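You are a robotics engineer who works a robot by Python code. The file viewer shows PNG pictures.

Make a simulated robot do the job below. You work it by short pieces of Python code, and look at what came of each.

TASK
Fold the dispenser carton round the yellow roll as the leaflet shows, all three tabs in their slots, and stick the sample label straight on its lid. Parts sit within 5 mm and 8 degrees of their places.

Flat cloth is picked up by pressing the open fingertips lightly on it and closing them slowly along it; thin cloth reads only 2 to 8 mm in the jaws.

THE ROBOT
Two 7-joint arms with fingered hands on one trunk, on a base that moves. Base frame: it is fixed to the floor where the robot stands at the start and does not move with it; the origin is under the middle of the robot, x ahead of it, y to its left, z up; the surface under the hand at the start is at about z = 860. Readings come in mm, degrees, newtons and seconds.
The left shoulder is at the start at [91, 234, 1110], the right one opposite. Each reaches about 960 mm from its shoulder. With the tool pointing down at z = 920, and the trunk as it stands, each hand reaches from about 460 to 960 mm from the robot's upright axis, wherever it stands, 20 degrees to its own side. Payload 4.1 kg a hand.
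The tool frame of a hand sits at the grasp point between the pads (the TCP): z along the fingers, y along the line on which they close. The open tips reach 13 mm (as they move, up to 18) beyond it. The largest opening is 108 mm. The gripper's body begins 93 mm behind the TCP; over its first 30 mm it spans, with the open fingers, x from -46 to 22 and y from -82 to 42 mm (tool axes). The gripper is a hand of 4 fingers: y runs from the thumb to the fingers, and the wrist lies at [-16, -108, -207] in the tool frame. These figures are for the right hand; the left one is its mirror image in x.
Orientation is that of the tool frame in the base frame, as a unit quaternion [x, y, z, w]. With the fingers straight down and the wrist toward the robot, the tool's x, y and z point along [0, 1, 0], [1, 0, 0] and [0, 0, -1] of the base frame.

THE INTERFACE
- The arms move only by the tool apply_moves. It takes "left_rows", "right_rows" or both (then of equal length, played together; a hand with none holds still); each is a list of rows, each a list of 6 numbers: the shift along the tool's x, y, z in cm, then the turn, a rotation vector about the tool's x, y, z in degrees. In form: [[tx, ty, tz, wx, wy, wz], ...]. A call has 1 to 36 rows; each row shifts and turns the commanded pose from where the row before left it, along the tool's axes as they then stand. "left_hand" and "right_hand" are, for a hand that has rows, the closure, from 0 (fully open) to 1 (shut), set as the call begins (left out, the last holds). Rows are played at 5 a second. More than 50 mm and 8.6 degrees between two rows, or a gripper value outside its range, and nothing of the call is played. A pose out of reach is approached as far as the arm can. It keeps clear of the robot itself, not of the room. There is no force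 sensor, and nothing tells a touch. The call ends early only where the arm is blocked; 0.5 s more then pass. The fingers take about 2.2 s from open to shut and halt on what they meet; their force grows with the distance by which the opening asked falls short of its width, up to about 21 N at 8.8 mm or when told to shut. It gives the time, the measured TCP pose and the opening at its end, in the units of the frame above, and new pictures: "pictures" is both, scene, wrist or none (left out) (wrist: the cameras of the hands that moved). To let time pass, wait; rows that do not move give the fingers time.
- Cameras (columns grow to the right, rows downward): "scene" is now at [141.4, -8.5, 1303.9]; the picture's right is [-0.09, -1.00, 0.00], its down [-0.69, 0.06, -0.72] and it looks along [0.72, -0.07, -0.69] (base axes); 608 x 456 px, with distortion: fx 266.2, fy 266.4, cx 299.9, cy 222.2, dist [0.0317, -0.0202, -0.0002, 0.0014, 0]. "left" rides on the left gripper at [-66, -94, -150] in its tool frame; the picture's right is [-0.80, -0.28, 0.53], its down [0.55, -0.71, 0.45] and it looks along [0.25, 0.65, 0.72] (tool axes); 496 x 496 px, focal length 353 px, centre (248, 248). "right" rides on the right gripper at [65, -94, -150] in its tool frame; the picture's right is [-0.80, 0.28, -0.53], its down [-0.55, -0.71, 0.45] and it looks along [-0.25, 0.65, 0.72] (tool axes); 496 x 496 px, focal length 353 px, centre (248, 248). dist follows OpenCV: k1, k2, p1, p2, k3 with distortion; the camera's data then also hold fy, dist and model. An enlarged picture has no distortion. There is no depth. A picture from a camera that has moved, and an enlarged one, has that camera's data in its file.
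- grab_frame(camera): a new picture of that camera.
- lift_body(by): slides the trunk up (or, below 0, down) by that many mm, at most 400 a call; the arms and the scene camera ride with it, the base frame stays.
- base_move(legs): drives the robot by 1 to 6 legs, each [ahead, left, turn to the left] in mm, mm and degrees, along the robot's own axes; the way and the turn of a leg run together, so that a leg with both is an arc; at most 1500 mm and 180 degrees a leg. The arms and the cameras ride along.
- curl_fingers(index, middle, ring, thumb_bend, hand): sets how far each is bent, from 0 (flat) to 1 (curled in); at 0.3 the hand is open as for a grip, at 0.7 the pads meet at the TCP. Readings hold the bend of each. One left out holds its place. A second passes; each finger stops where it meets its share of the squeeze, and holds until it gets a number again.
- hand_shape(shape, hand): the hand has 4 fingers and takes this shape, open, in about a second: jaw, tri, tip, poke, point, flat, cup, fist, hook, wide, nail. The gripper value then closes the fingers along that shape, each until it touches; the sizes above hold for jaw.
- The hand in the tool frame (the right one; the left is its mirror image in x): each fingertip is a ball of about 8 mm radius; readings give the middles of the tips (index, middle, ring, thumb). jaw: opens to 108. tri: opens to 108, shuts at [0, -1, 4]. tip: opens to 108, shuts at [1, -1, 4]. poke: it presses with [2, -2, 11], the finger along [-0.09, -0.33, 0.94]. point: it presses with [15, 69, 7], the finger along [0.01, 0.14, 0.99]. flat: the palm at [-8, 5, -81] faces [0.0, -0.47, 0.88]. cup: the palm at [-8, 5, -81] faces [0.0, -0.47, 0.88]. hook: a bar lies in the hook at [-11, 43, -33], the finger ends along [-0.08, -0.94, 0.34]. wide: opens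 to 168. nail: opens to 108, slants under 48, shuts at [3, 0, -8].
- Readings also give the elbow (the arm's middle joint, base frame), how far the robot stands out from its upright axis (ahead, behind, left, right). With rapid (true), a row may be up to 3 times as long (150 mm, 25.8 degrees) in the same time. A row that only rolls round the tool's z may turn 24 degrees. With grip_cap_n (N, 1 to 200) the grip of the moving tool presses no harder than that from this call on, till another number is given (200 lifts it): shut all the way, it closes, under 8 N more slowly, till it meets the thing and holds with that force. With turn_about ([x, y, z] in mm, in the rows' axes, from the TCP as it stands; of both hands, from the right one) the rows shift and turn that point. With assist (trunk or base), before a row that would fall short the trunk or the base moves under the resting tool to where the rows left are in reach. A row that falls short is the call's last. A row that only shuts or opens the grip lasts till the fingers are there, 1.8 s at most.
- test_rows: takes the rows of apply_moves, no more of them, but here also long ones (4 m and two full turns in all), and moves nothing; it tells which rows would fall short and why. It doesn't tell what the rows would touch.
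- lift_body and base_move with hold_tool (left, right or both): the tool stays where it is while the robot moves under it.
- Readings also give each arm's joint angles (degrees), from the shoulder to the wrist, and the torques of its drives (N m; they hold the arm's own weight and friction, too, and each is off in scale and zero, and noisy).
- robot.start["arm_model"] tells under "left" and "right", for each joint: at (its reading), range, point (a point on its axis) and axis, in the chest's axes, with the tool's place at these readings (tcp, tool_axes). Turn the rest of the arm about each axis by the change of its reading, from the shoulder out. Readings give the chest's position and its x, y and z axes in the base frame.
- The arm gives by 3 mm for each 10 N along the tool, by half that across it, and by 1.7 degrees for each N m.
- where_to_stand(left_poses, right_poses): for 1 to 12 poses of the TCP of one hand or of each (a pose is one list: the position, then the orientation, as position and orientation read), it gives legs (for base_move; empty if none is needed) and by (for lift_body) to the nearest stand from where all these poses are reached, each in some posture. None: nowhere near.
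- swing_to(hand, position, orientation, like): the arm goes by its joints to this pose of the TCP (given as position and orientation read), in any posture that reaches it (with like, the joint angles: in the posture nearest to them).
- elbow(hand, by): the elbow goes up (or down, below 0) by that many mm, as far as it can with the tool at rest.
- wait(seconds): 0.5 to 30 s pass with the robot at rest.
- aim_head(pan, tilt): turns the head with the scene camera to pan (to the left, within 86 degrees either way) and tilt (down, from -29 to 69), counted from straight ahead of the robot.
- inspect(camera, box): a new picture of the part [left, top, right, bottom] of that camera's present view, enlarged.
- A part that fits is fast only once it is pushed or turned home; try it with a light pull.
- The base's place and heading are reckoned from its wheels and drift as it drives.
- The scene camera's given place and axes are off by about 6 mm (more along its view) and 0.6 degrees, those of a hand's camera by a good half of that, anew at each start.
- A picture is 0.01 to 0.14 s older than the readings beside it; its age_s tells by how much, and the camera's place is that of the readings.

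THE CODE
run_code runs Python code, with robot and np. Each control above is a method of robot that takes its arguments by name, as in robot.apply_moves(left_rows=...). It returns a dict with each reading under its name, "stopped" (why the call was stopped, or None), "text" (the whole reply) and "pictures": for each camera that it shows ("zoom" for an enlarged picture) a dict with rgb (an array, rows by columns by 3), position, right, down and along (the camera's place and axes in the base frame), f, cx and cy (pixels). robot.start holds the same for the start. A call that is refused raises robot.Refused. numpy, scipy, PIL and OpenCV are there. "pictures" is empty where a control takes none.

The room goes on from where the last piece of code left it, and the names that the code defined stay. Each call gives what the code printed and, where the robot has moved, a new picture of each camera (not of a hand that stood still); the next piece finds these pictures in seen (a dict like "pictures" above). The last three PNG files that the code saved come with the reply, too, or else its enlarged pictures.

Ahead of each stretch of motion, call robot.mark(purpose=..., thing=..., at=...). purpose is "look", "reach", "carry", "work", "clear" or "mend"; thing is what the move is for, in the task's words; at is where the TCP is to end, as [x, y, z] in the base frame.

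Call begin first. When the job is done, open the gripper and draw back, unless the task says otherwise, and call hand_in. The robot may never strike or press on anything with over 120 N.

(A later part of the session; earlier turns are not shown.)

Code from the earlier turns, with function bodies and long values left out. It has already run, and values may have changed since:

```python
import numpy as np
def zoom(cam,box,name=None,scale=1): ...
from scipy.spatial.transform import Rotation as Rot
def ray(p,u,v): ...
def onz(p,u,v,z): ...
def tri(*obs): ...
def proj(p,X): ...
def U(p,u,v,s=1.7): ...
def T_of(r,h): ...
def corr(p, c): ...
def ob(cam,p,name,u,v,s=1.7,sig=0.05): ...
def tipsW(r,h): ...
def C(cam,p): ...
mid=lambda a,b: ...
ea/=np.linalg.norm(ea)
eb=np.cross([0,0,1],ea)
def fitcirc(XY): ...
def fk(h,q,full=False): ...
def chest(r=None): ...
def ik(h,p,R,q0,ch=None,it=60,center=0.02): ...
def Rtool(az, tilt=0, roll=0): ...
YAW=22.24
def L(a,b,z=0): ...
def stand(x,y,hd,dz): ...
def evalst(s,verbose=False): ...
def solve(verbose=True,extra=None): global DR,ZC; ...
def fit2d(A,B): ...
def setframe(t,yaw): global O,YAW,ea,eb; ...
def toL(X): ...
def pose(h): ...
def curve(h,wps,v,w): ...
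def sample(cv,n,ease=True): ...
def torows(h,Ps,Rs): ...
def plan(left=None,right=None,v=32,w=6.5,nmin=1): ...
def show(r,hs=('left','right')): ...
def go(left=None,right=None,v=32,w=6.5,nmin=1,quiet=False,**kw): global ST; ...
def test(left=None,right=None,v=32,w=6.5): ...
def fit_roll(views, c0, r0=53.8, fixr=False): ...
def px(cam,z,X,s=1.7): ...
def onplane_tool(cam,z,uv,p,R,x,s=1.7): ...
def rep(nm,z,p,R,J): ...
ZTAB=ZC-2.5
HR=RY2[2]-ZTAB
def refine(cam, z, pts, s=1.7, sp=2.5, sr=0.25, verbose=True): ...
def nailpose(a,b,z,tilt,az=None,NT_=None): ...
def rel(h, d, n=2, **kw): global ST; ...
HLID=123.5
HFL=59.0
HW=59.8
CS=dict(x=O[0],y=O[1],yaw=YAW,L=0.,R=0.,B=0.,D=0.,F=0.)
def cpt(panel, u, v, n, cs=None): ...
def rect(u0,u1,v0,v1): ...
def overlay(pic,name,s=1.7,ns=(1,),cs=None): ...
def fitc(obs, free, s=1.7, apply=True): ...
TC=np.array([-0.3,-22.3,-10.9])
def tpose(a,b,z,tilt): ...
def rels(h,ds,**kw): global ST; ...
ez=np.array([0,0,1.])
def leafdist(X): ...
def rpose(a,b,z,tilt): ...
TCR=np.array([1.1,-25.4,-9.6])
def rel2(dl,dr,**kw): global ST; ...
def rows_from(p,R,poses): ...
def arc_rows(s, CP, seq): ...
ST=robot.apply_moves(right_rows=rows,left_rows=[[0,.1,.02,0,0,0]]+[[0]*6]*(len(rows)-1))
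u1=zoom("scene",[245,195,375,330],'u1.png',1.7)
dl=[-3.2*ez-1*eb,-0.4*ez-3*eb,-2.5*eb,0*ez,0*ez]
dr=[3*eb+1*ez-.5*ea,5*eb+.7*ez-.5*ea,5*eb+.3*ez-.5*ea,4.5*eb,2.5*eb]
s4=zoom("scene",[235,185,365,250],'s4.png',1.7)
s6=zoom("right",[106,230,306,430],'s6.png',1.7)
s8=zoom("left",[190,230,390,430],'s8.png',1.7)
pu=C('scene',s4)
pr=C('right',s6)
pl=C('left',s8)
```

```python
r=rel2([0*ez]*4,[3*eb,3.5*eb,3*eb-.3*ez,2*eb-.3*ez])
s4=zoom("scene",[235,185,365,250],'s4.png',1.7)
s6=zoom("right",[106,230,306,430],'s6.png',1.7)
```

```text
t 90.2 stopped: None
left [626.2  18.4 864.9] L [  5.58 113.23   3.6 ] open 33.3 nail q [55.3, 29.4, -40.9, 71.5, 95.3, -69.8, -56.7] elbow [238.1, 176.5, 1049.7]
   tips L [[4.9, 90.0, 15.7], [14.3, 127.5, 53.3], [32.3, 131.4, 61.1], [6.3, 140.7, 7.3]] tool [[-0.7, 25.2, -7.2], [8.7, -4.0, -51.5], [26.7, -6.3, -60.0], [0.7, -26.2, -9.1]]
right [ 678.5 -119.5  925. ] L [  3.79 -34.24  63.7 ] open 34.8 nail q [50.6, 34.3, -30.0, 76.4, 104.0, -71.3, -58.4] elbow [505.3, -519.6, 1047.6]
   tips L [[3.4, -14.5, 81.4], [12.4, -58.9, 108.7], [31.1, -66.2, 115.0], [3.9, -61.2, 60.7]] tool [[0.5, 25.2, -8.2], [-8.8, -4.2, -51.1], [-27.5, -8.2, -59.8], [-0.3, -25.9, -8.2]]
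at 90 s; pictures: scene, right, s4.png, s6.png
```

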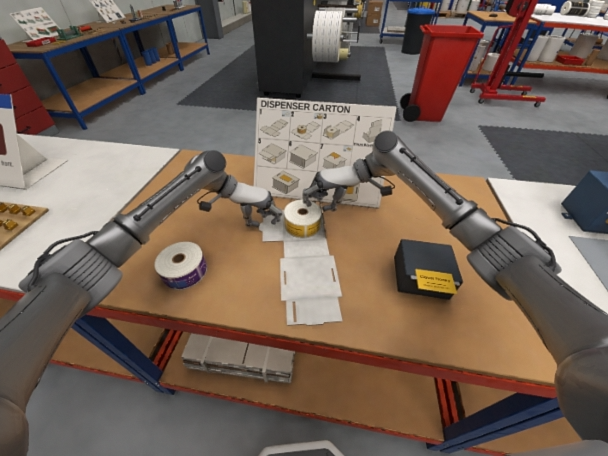

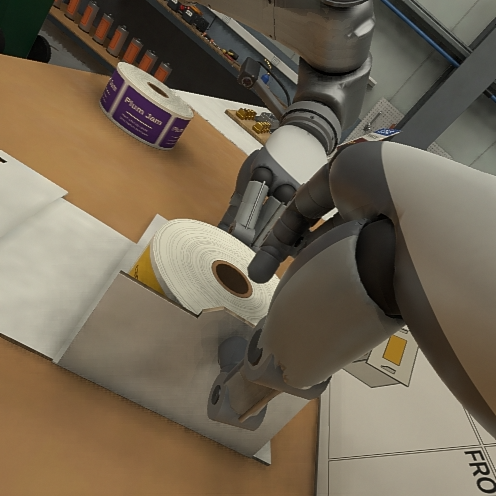

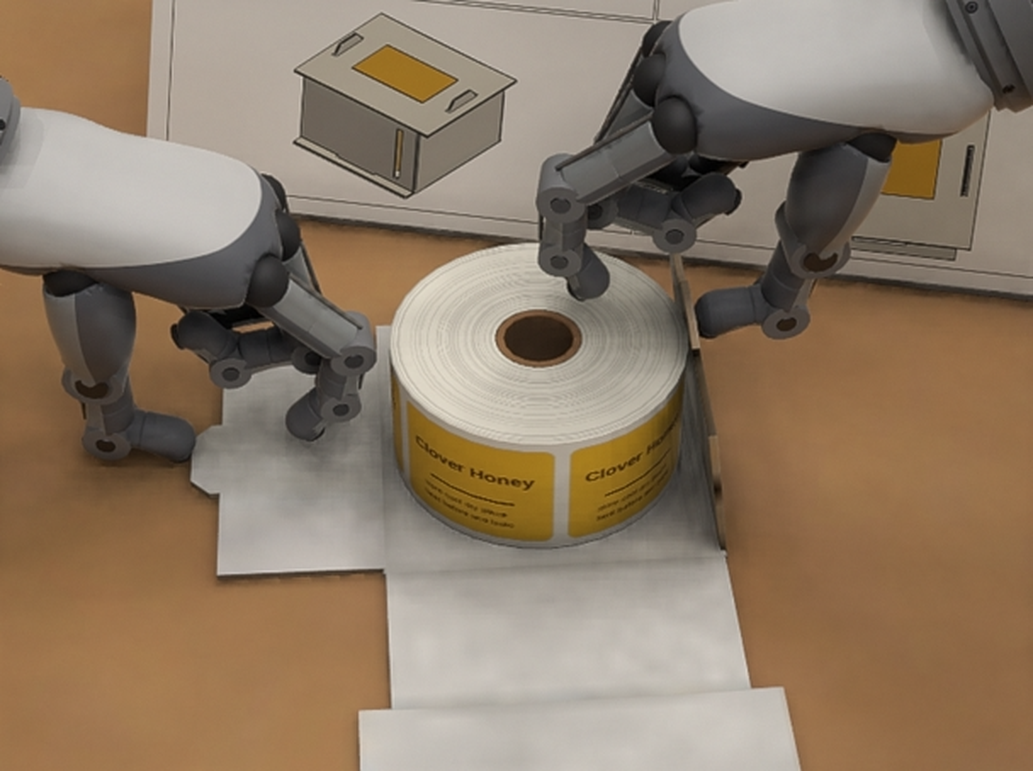

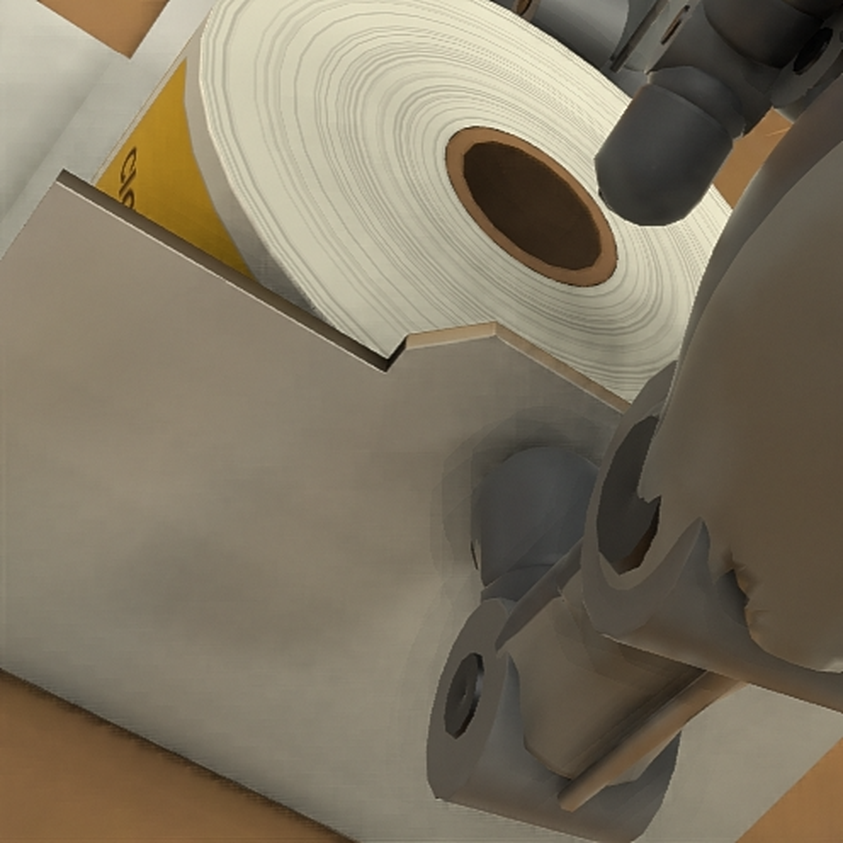

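```python
robot.mark(purpose="reach",thing="yellow roll (hold it down)",at=[float(x) for x in L(2,-57,55)])
r=rel2([0*ez]*4,[-5*eb,-7*eb-1*ez,-7*eb-3*ez,-4*eb-4*ez])
s4=zoom("scene",[235,185,365,250],'s4.png',1.7)
s6=zoom("right",[106,200,336,430],'s6.png',1.7)
```

```text
t 91.5 stopped: None
left [626.1  18.8 864.8] L [  5.63 113.64   3.5 ] open 32.9 nail q [55.3, 29.4, -40.9, 71.6, 95.3, -69.8, -56.7] elbow [238.1, 176.5, 1049.7]
   tips L [[4.9, 90.4, 15.6], [14.3, 127.9, 53.2], [32.3, 131.8, 61.0], [7.0, 140.0, 7.2]] tool [[-0.7, 25.2, -7.2], [8.7, -4.0, -51.5], [26.7, -6.3, -60.0], [1.4, -25.1, -8.9]]
right [ 686.  -140.6  915.8] L [  3.05 -56.62  54.5 ] open 35.0 nail q [49.3, 35.6, -28.8, 75.6, 105.0, -72.8, -60.7] elbow [500.9, -531.7, 1042.1]
   tips L [[2.7, -36.9, 72.2], [11.8, -81.3, 99.5], [30.4, -88.6, 105.8], [3.7, -83.0, 52.7]] tool [[0.5, 25.2, -8.2], [-8.8, -4.2, -51.1], [-27.5, -8.2, -59.8], [-0.8, -24.8, -9.1]]
at 92 s; pictures: scene, right, s4.png, s6.png
```

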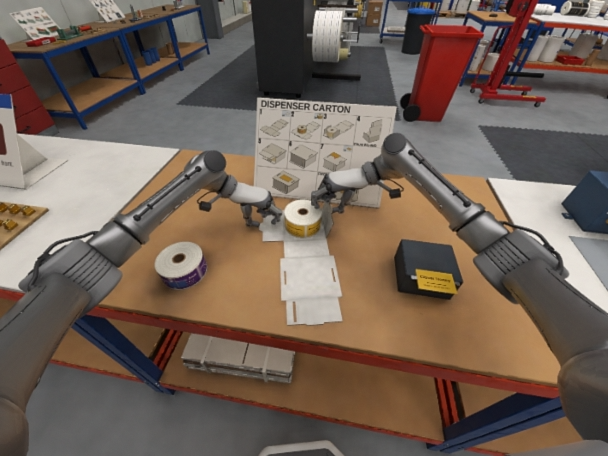

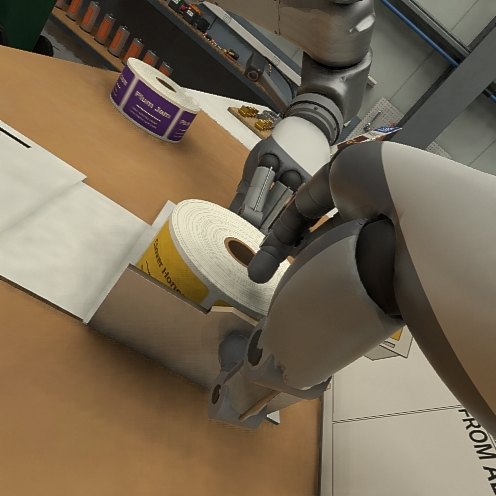

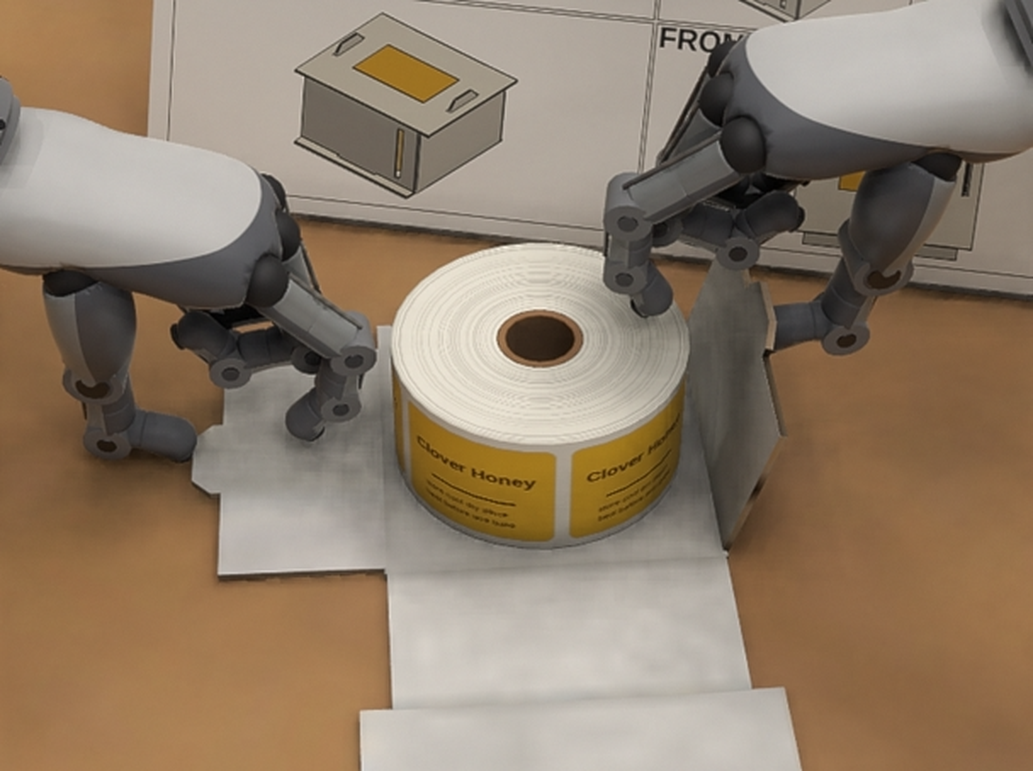

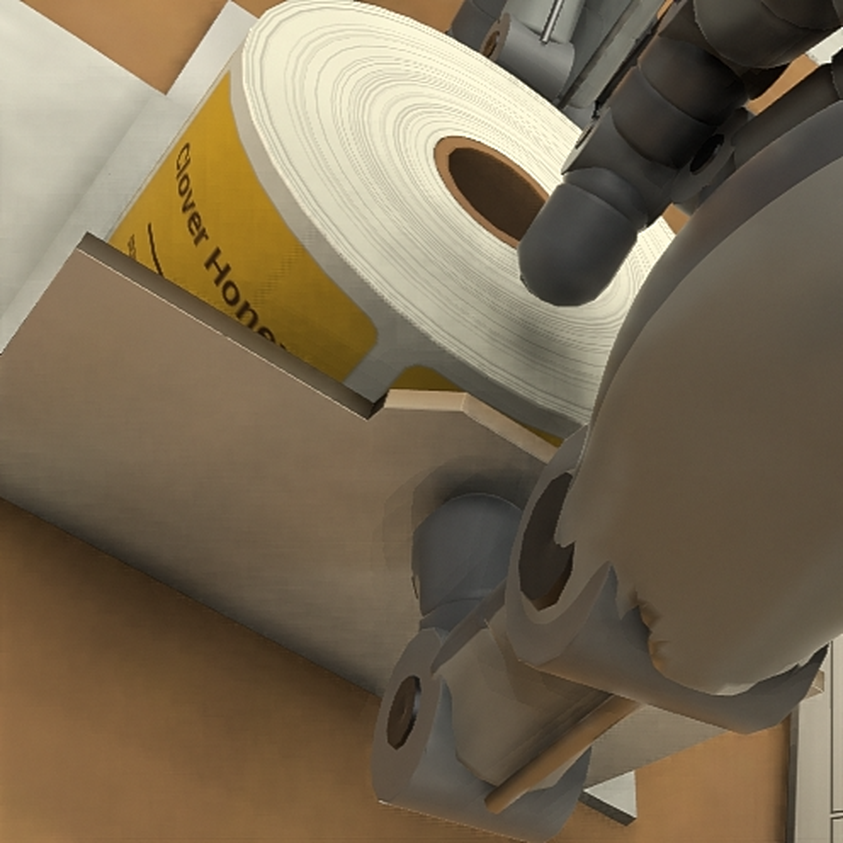

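```python
robot.mark(purpose="work",thing="left side wall of the carton",at=[float(x) for x in L(2,100,26)])
r=rel2([-2*ea-.3*ez,-1.5*ea,0*ez,-2.5*eb-.4*ez,-3*eb,-2.5*eb],[-4*ez,-4.5*ez,-3.5*ez,-2*ez,0*ez,0*ez])
print(r['right_joint torques'])
s4=zoom("scene",[235,185,365,250],'s4.png',1.7)
s8=zoom("left",[190,230,390,430],'s8.png',1.7)
```

```text
t 93.3 stopped: None
left [624.3  12.5 865.3] L [  1.65 108.44   4.  ] open 36.1 nail q [55.0, 29.2, -41.1, 72.5, 94.6, -69.3, -55.8] elbow [236.8, 177.7, 1051.6]
   tips L [[0.8, 85.2, 16.0], [10.0, 122.5, 53.8], [28.0, 126.4, 61.8], [2.6, 138.3, 6.8]] tool [[-0.7, 25.2, -7.2], [8.7, -4.0, -51.5], [26.7, -6.3, -60.0], [0.9, -28.7, -8.6]]
right [ 686.8 -139.6  907.9] L [  4.16 -55.99  46.6 ] open 34.5 nail q [49.4, 35.4, -29.7, 74.0, 106.1, -72.1, -62.6] elbow [501.9, -527.5, 1045.4]
   tips L [[3.8, -36.5, 64.5], [12.8, -81.1, 91.3], [31.5, -88.5, 97.6], [4.9, -82.3, 43.0]] tool [[0.5, 25.2, -8.2], [-8.8, -4.2, -51.1], [-27.5, -8.2, -59.8], [-0.9, -25.4, -7.6]]
[17.02, 6.34, 4.12, 4.17, -0.88, -0.4, -0.35]
at 93 s; pictures: scene, right, left, s4.png, s8.png
```

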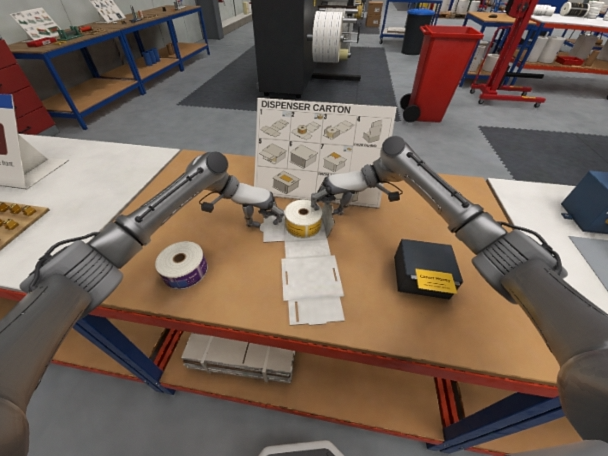

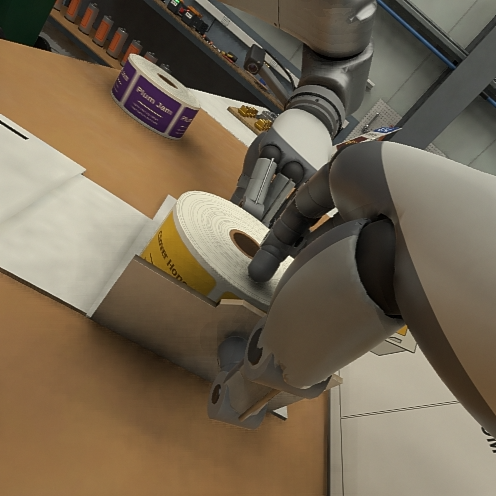

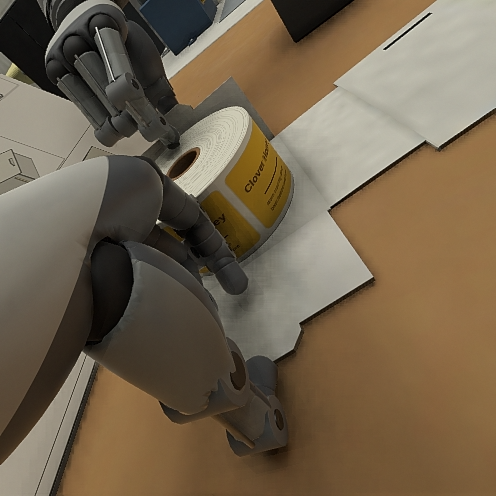

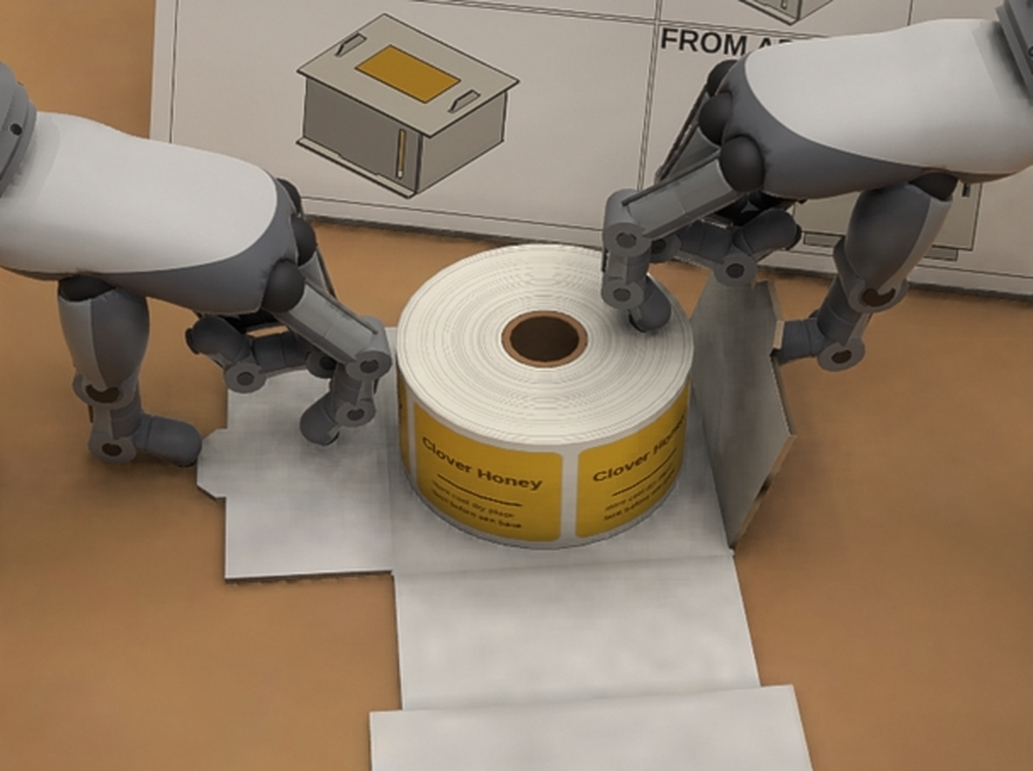

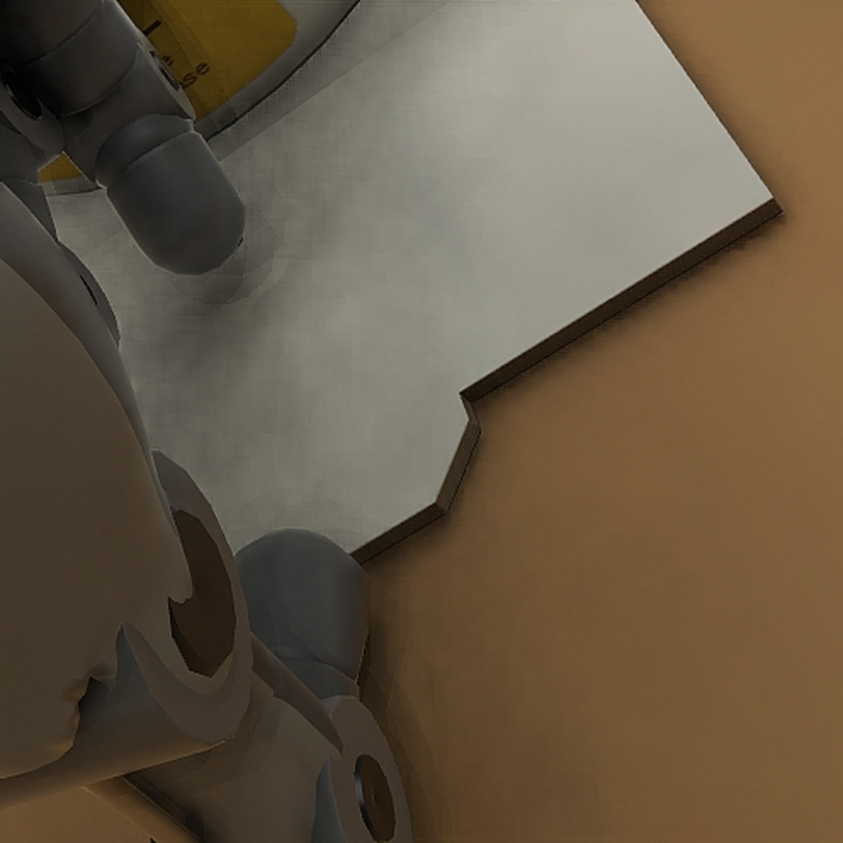

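```python
steps=[(1.2,0.8),(0.6,3),(0.8,5),(1.3,7),(2.0,7)]
r=rel2([-i*eb+u*ez for i,u in steps],[0*ez]*5)
s4=zoom("scene",[235,185,365,250],'s4.png',1.7)
s8=zoom("left",[190,230,390,430],'s8.png',1.7)
```

```text
t 94.8 stopped: None
left [625.3   7.2 883.2] L [  0.64 103.14  21.9 ] open 34.7 nail q [55.7, 29.8, -40.7, 74.7, 94.5, -69.8, -53.2] elbow [239.0, 181.1, 1053.5]
   tips L [[-0.1, 79.9, 34.0], [9.0, 117.4, 71.6], [27.0, 121.4, 79.6], [1.2, 133.4, 23.7]] tool [[-0.7, 25.2, -7.2], [8.7, -4.0, -51.5], [26.7, -6.3, -60.0], [0.6, -29.3, -7.9]]
right [ 686.8 -140.7  908.5] L [  3.75 -57.01  47.2 ] open 32.8 nail q [49.4, 35.5, -29.5, 74.1, 106.3, -72.2, -62.5] elbow [502.4, -530.9, 1041.5]
   tips L [[2.9, -39.8, 64.1], [12.5, -82.2, 91.9], [31.2, -89.6, 98.1], [5.0, -84.1, 44.4]] tool [[1.0, 22.7, -8.2], [-8.8, -4.2, -51.1], [-27.5, -8.2, -59.8], [-1.4, -25.8, -8.8]]
at 95 s; pictures: scene, left, s4.png, s8.png
```

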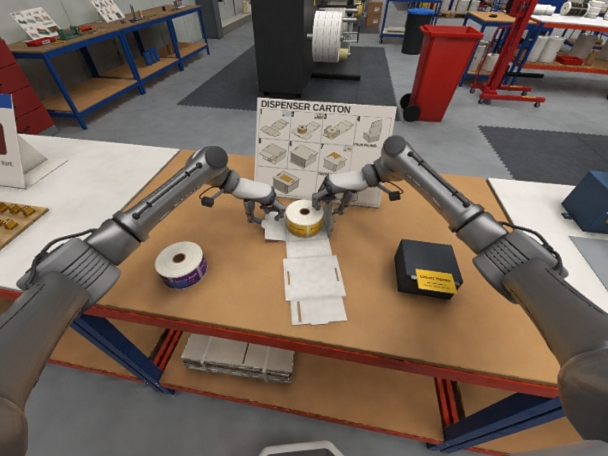

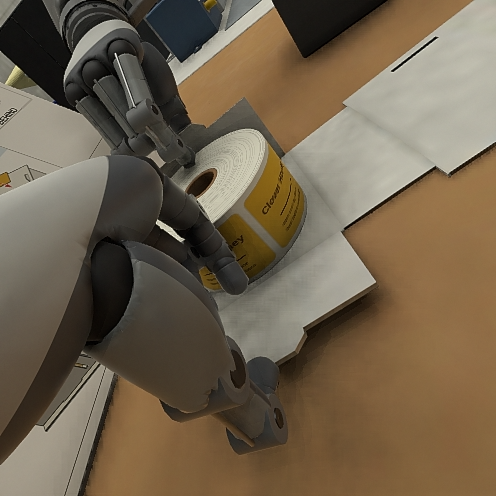

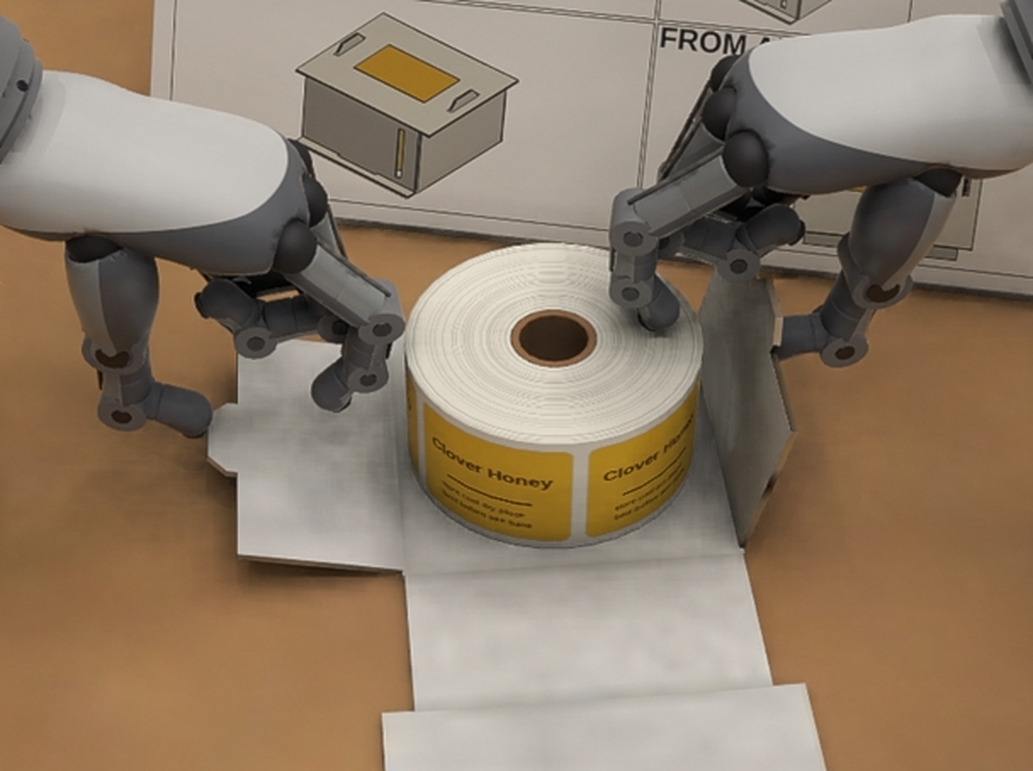

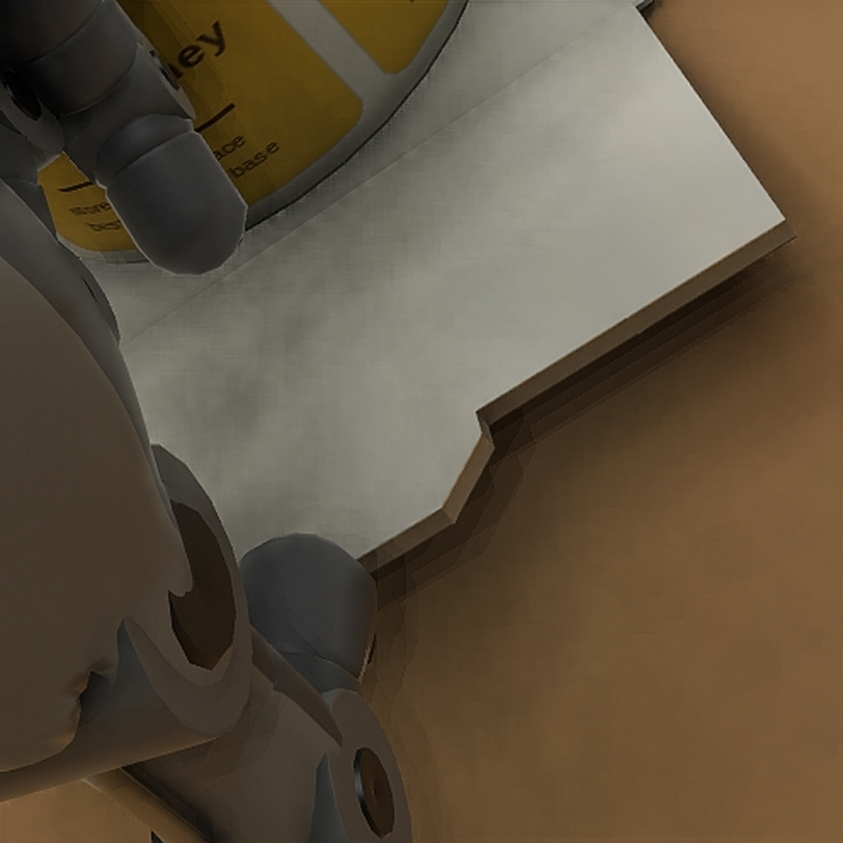

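```python
pu=C('scene',s4)
fitc([(pu,('R',HW,-58.3,1),(792,432)),(pu,('D',0,71.9,1),(382,714)),(pu,('D',0,-71.9,1),(806,683)),(pu,('L',HW,-58.3,1),(238,553)),(pu,('L',70.7,-11,1),(207,456)),(pu,('L',0,-58.3,1),(403,571)),(pu,('R',0,-58.3,1),(741,547))],['x','y','yaw','R','L'])
CPL=TC+np.array([0,5.1,9.8])
f0=CS['L']+1
seq=[(f0,65,12),(f0+4,64.5,14),(f0+10,64,18),(f0+17,64,23),(f0+24,64,24),(f0+31,64,24),(f0+37,64,24),(56,64,24)]
rows=arc_rows(1,CPL,seq)
ST=robot.apply_moves(left_rows=rows,right_rows=[[0]*6]*len(rows));show(ST)
s4=zoom("scene",[235,185,365,250],'s4.png',1.7)
s8=zoom("left",[190,230,390,430],'s8.png',1.7)
```

```text
{'x': 663.79, 'y': -92.99, 'yaw': 23.19, 'R': 76.22, 'L': 13.96} res mm [0.3 0.3 0.1 0.3 0.3 0.7 1.3]
t 96.7 stopped: None
left [634.3 -20.2 929.5] L [ 1.56 78.52 68.2 ] open 31.0 nail q [54.8, 28.9, -34.7, 74.6, 102.5, -68.3, -56.8] elbow [237.8, 177.1, 1049.3]
   tips L [[-0.0, 58.4, 85.0], [10.9, 102.7, 113.7], [29.0, 107.6, 120.7], [2.3, 103.6, 66.6]] tool [[-0.7, 25.2, -7.2], [8.7, -4.0, -51.5], [26.7, -6.3, -60.0], [-0.2, -23.6, -8.7]]
right [ 685.5 -140.7  908.1] L [  1.17 -52.41  46.8 ] open 35.0 nail q [49.4, 35.3, -29.6, 73.8, 106.1, -72.1, -62.8] elbow [502.8, -526.5, 1043.1]
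   tips L [[0.5, -30.6, 64.6], [9.1, -77.8, 91.5], [27.5, -85.7, 97.8], [1.6, -79.6, 44.1]] tool [[1.5, 27.2, -7.2], [-8.8, -4.2, -51.1], [-27.5, -8.2, -59.8], [-1.4, -25.8, -8.8]]
at 97 s; pictures: scene, left, s4.png, s8.png
```

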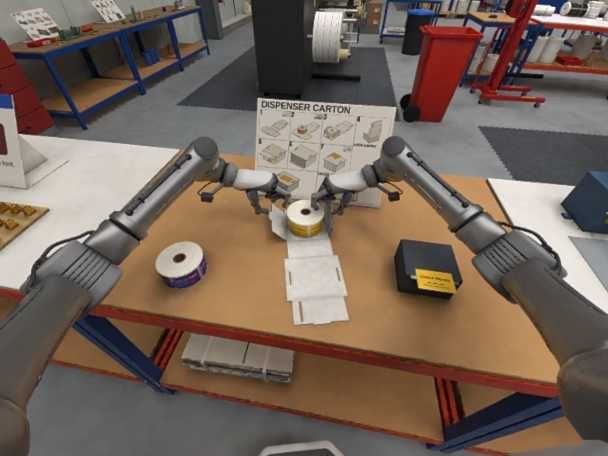

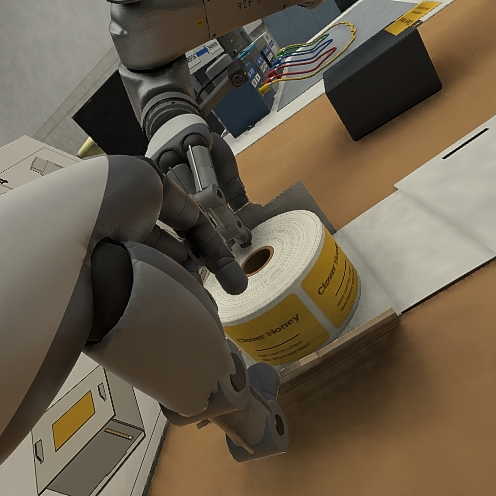

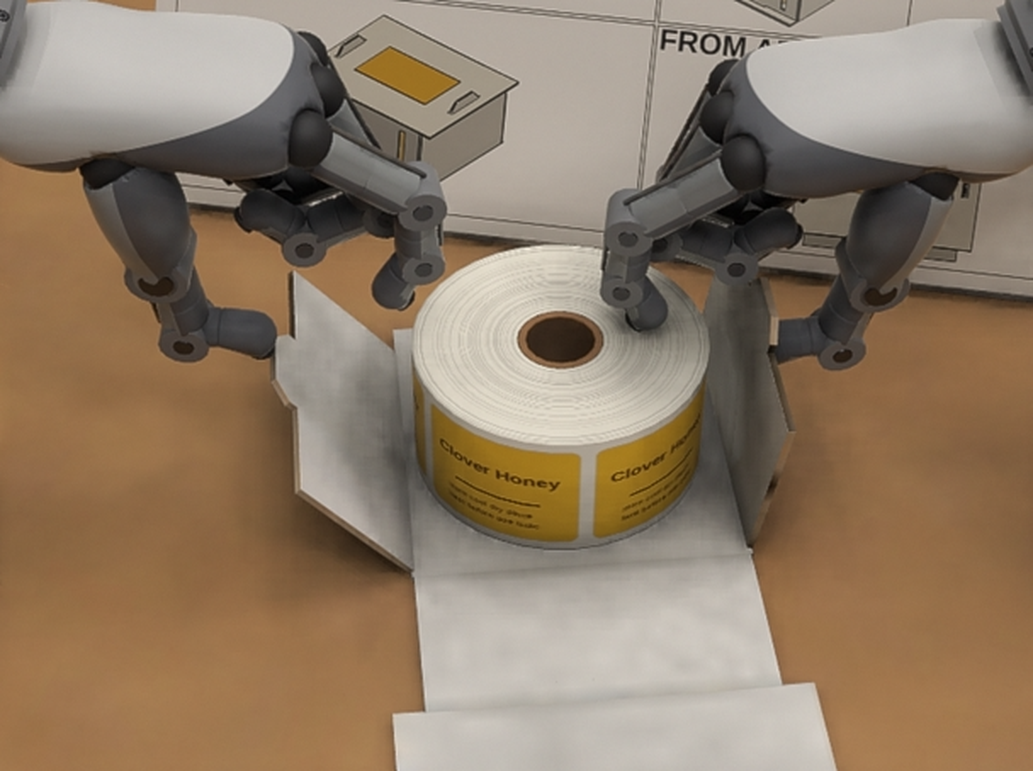

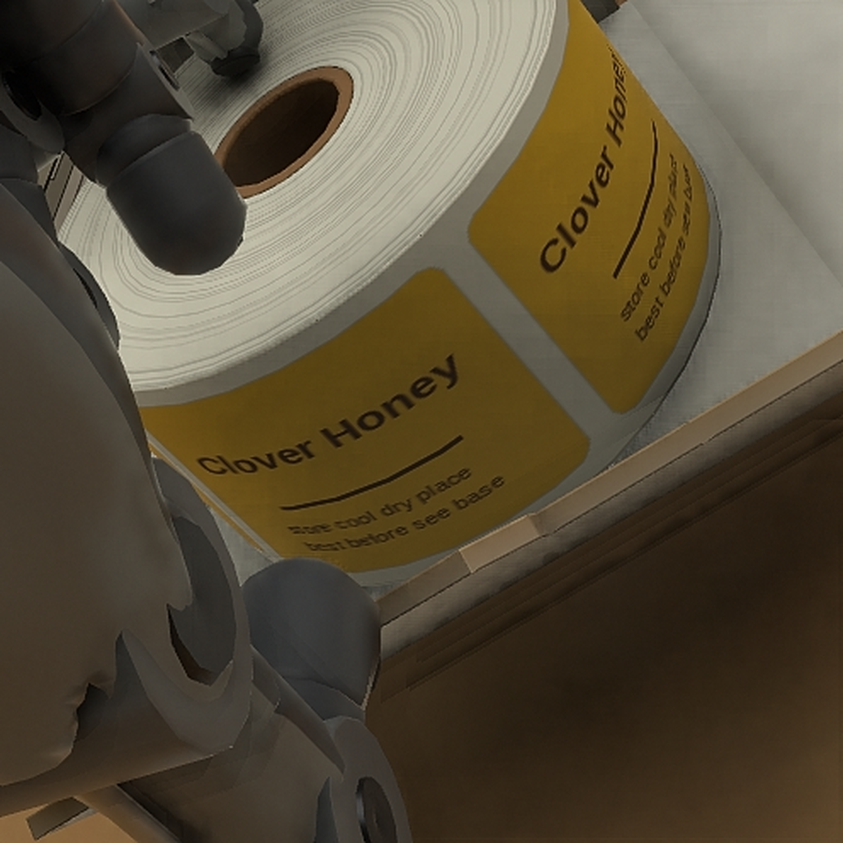

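```python
robot.mark(purpose="work",thing="left side wall of the carton",at=[float(x) for x in L(2,38,68)])
seq=[(56,64,24),(60,63.5,24),(66,63,24),(73,62,24),(80,61,24),(86,60,24),(91,59,24),(94,58.5,24)]
rows=arc_rows(1,CPL,seq)
ST=robot.apply_moves(left_rows=rows,right_rows=[[0]*6]*len(rows));show(ST)
s4=zoom("scene",[235,185,365,250],'s4.png',1.7)
s8=zoom("left",[190,230,420,460],'s8.png',1.7)
```

```text
t 99.0 stopped: None
left [651.3 -59.  937.5] L [ 1.9  36.16 76.2 ] open 32.4 nail q [56.9, 25.4, -36.1, 74.0, 100.0, -66.3, -53.9] elbow [258.5, 156.7, 1056.3]
   tips L [[0.3, 16.1, 93.0], [11.1, 60.4, 121.7], [29.3, 65.2, 128.7], [2.4, 60.9, 76.7]] tool [[-0.7, 25.2, -7.2], [8.7, -4.0, -51.5], [26.7, -6.3, -60.0], [-0.5, -22.4, -10.5]]
right [ 686.4 -140.6  908.8] L [  2.03 -52.67  47.5 ] open 35.0 nail q [49.4, 35.2, -29.7, 73.7, 106.1, -72.0, -62.7] elbow [502.8, -526.5, 1043.1]
   tips L [[1.7, -33.3, 65.3], [9.9, -78.1, 92.2], [28.3, -86.1, 98.4], [2.5, -79.8, 44.7]] tool [[1.0, 25.0, -8.1], [-8.8, -4.2, -51.1], [-27.5, -8.2, -59.8], [-1.4, -25.8, -8.8]]
at 99 s; pictures: scene, left, s4.png, s8.png
```

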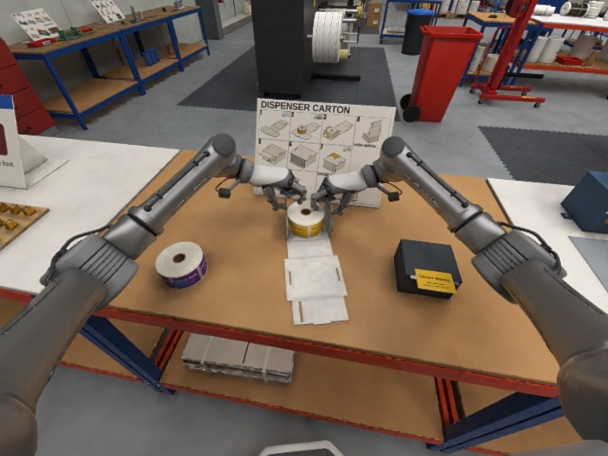

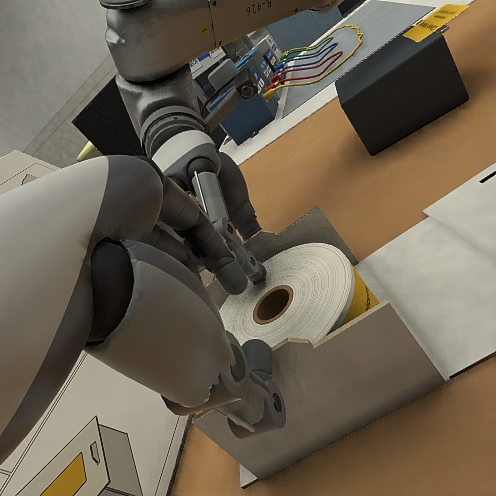

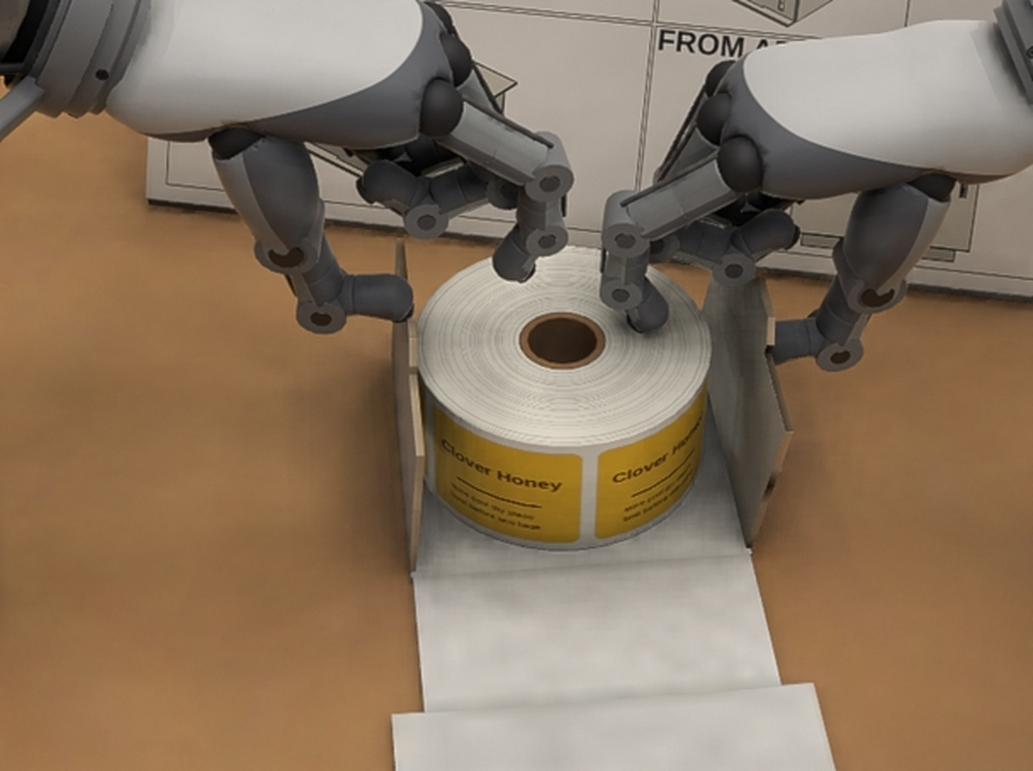

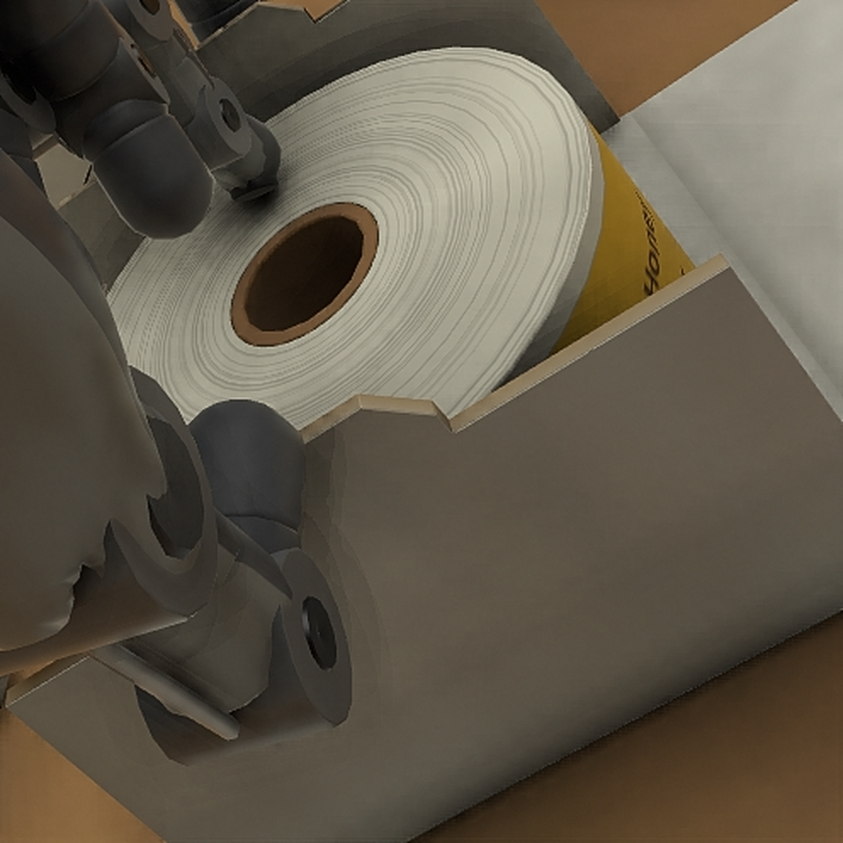

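```python
pu=C('scene',s4)
fitc([(pu,('R',HW,-58.3,1),(789,431)),(pu,('D',0,71.9,1),(392,715)),(pu,('D',0,-71.9,1),(815,683)),(pu,('L',HW,-58.3,1),(422,456)),(pu,('L',0,-58.3,1),(417,568)),(pu,('R',0,-58.3,1),(748,546))],['x','y','yaw','R','L'])
print('roll',toL(onz(*U(pu,562,340),ZTAB+2.5+HR)))
robot.mark(purpose="clear",thing="side walls of the carton",at=[float(x) for x in L(0,100,95)])
seq=[(94,58.5,24),(90,59,24),(83,61,24),(75,63,24),(67,66,24),(60,74,24),(56,88,24),(55,98,24)]
rows=arc_rows(1,CPL,seq)
p,R=pose('right')
dr=[4*ez,5*ez-2*eb,5*ez-5*eb,5*ez-8*eb,7*ez-10*eb,10*ez-10*eb,10*ez-6*eb]
ST=robot.apply_moves(left_rows=rows,right_rows=[[*map(float,R.T@d/10),0,0,0] for d in dr]);show(ST)
s4=zoom("scene",[235,195,375,330],'s4.png',1.7)
```

```text
{'x': 665.48, 'y': -96.88, 'yaw': 23.11, 'R': 80.38, 'L': 93.05} res mm [0.2 0.8 0.4 1.  1.4 1.1]
roll [ 0.21  2.13 55.82]
t 101.6 stopped: None
left [628.6  -5.1 949.1] L [ 2.11 98.89 87.8 ] open 35.0 nail q [54.7, 30.8, -32.6, 76.8, 103.1, -70.3, -55.3] elbow [234.3, 186.9, 1059.2]
   tips L [[0.6, 78.8, 104.6], [11.4, 123.2, 133.3], [29.6, 128.1, 140.2], [3.8, 126.5, 85.3]] tool [[-0.7, 25.2, -7.2], [8.7, -4.0, -51.5], [26.7, -6.3, -60.0], [0.7, -26.3, -9.0]]
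right [ 703.2 -177.2  947.8] L [  3.17 -88.68  86.5 ] open 33.7 nail q [50.2, 39.9, -26.9, 76.2, 108.5, -76.1, -60.5] elbow [508.5, -553.0, 1063.4]
   tips L [[3.3, -68.8, 103.4], [11.3, -113.7, 131.4], [29.8, -121.5, 137.6], [3.7, -115.9, 84.0]] tool [[0.6, 25.0, -7.3], [-8.8, -4.2, -51.1], [-27.5, -8.2, -59.8], [-1.4, -25.8, -8.8]]
at 102 s; pictures: scene, right, left, s4.png
```

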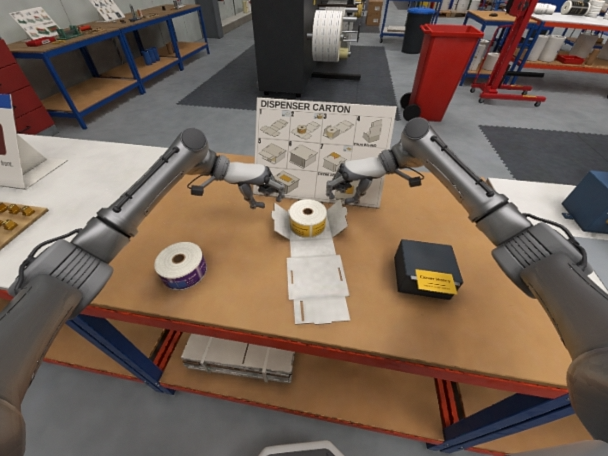

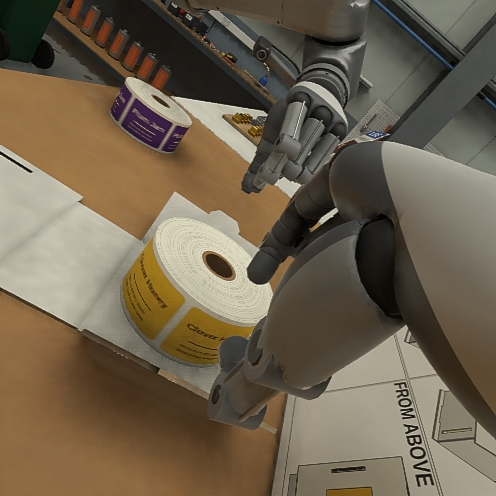

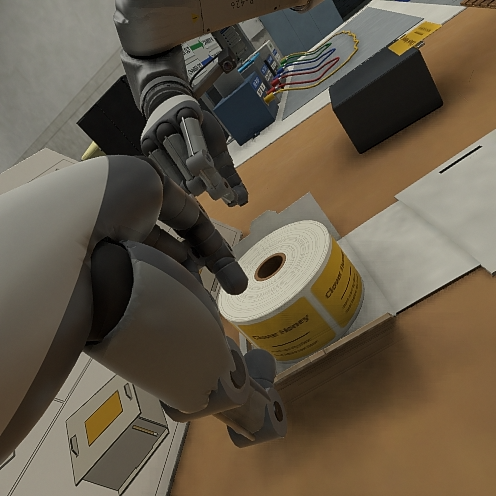

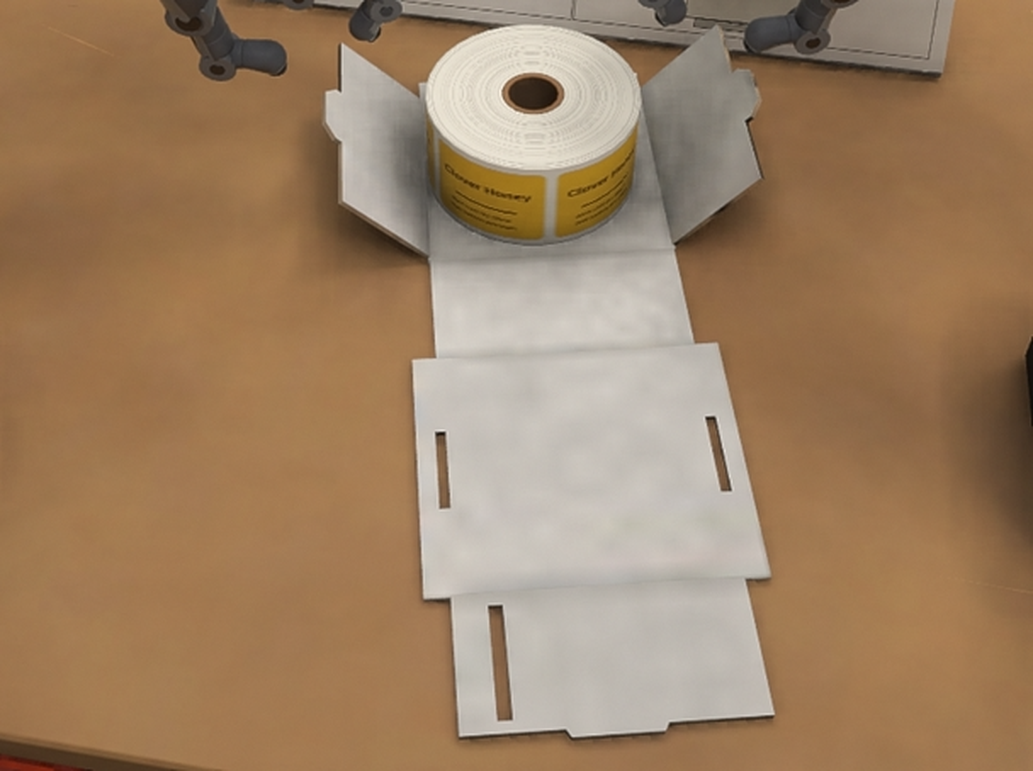

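```python
pu=C('scene',s4)
fitc([(pu,('R',HW,-58.3,1),(762,174)),(pu,('R',HW,58.3,1),(716,26)),(pu,('D',0,71.9,1),(412,360)),(pu,('D',0,-71.9,1),(717,342)),(pu,('L',HW,-58.3,1),(342,202)),(pu,('L',HW,58.3,1),(342,43)),(pu,('F',HFL,60.7,1),(458,736)),(pu,('F',HFL,-60.7,1),(775,713)),(pu,('D',HLID,71.9,1),(423,598)),(pu,('D',HLID,-71.9,1),(770,575))],['x','y','yaw','R','L'])
print('roll',toL(onz(*U(pu,533,93),ZTAB+2.5+HR)))
overlay(pu,'o1.png')
def hp(s,a,b,z,tilt,dyaw=0,pt=None,roll=0):
    # pose that puts tool point pt (default: thumb centre) at carton coordinates a,b,z; s=+1 left
    R=Rtool(YAW-90*s+dyaw,tilt)
    if roll: R=Rot.from_rotvec(np.radians(roll)*eb).as_matrix()@R
    pt=(TC if s>0 else TCR) if pt is None else np.array(pt,float)
    return (L(a,b,z)-R@pt,R)
for dy in (12,-12):
  for h,s in (('left',1),('right',-1)):
    for args in [(-215,s*80,9,12,dy),(-200,s*80,75,28,dy),(-140,s*80,142,35,dy),(-61,s*80,163,45,dy)]:
        q,e1,e2,pts=ik(h,*hp(s,*args),ST[h+'_joint angles']);print(dy,h,args,np.round(q),round(e1,1),np.round(pts[3]))
```

```text
{'x': 671.13, 'y': -104.4, 'yaw': 21.84, 'R': 48.17, 'L': 46.07} res mm [1.6 1.4 0.4 0.1 0.9 0.8 0.6 0.7 0.2 0.6]
roll [-0.51  5.02 55.82]
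12 left (-215, 80, 9, 12, 12) [ 37.  38. -54. 124.  56. -55.  -2.] 0.0 [124. 215. 983.]
12 left (-200, 80, 75, 28, 12) [ 33.  40. -43. 127.  66. -47. -10.] 0.0 [ 97. 221. 975.]
12 left (-140, 80, 142, 35, 12) [ 39.  39. -35. 120.  80. -46. -17.] 0.0 [ 133.  224. 1000.]
12 left (-61, 80, 163, 45, 12) [ 40.  29. -23. 104.  94. -51. -36.] 0.0 [171. 182. 982.]
12 right (-215, -80, 9, 12, 12) [ 34.  53. -40. 119.  98. -65. -47.] 0.0 [ 450. -667. 1034.]
12 right (-200, -80, 75, 28, 12) [ 29.  48. -22. 114. 113. -73. -53.] 0.0 [ 433. -660. 1004.]
12 right (-140, -80, 142, 35, 12) [ 37.  42. -15. 102. 119. -80. -53.] 0.0 [ 464. -612. 1013.]
12 right (-61, -80, 163, 45, 12) [ 45.  34.  -9.  79. 122. -89. -61.] 0.0 [ 491. -541. 1025.]
-12 left (-215, 80, 9, 12, -12) [ 44.  38. -53. 116.  85. -60. -33.] 0.0 [ 160.  218. 1013.]
-12 left (-200, 80, 75, 28, -12) [ 39.  36. -37. 114. 100. -63. -42.] 0.0 [142. 210. 990.]
-12 left (-140, 80, 142, 35, -12) [ 44.  31. -26. 103. 108. -70. -46.] 0.0 [ 184.  192. 1003.]
-12 left (-61, 80, 163, 45, -12) [ 49.  22. -16.  81. 113. -80. -57.] 0.0 [ 235.  151. 1014.]
-12 right (-215, -80, 9, 12, -12) [ 26.  54. -40. 128.  74. -53. -19.] 0.0 [ 419. -697. 1019.]
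-12 right (-200, -80, 75, 28, -12) [ 21.  53. -24. 128.  91. -50. -30.] 0.0 [ 398. -709. 1005.]
-12 right (-140, -80, 142, 35, -12) [ 27.  48. -16. 119. 100. -56. -33.] 0.0 [ 427. -667. 1002.]
-12 right (-61, -80, 163, 45, -12) [ 33.  36.  -7. 102. 105. -65. -45.] 0.0 [ 445. -591.  977.]
at 102 s; pictures: o1.png
```

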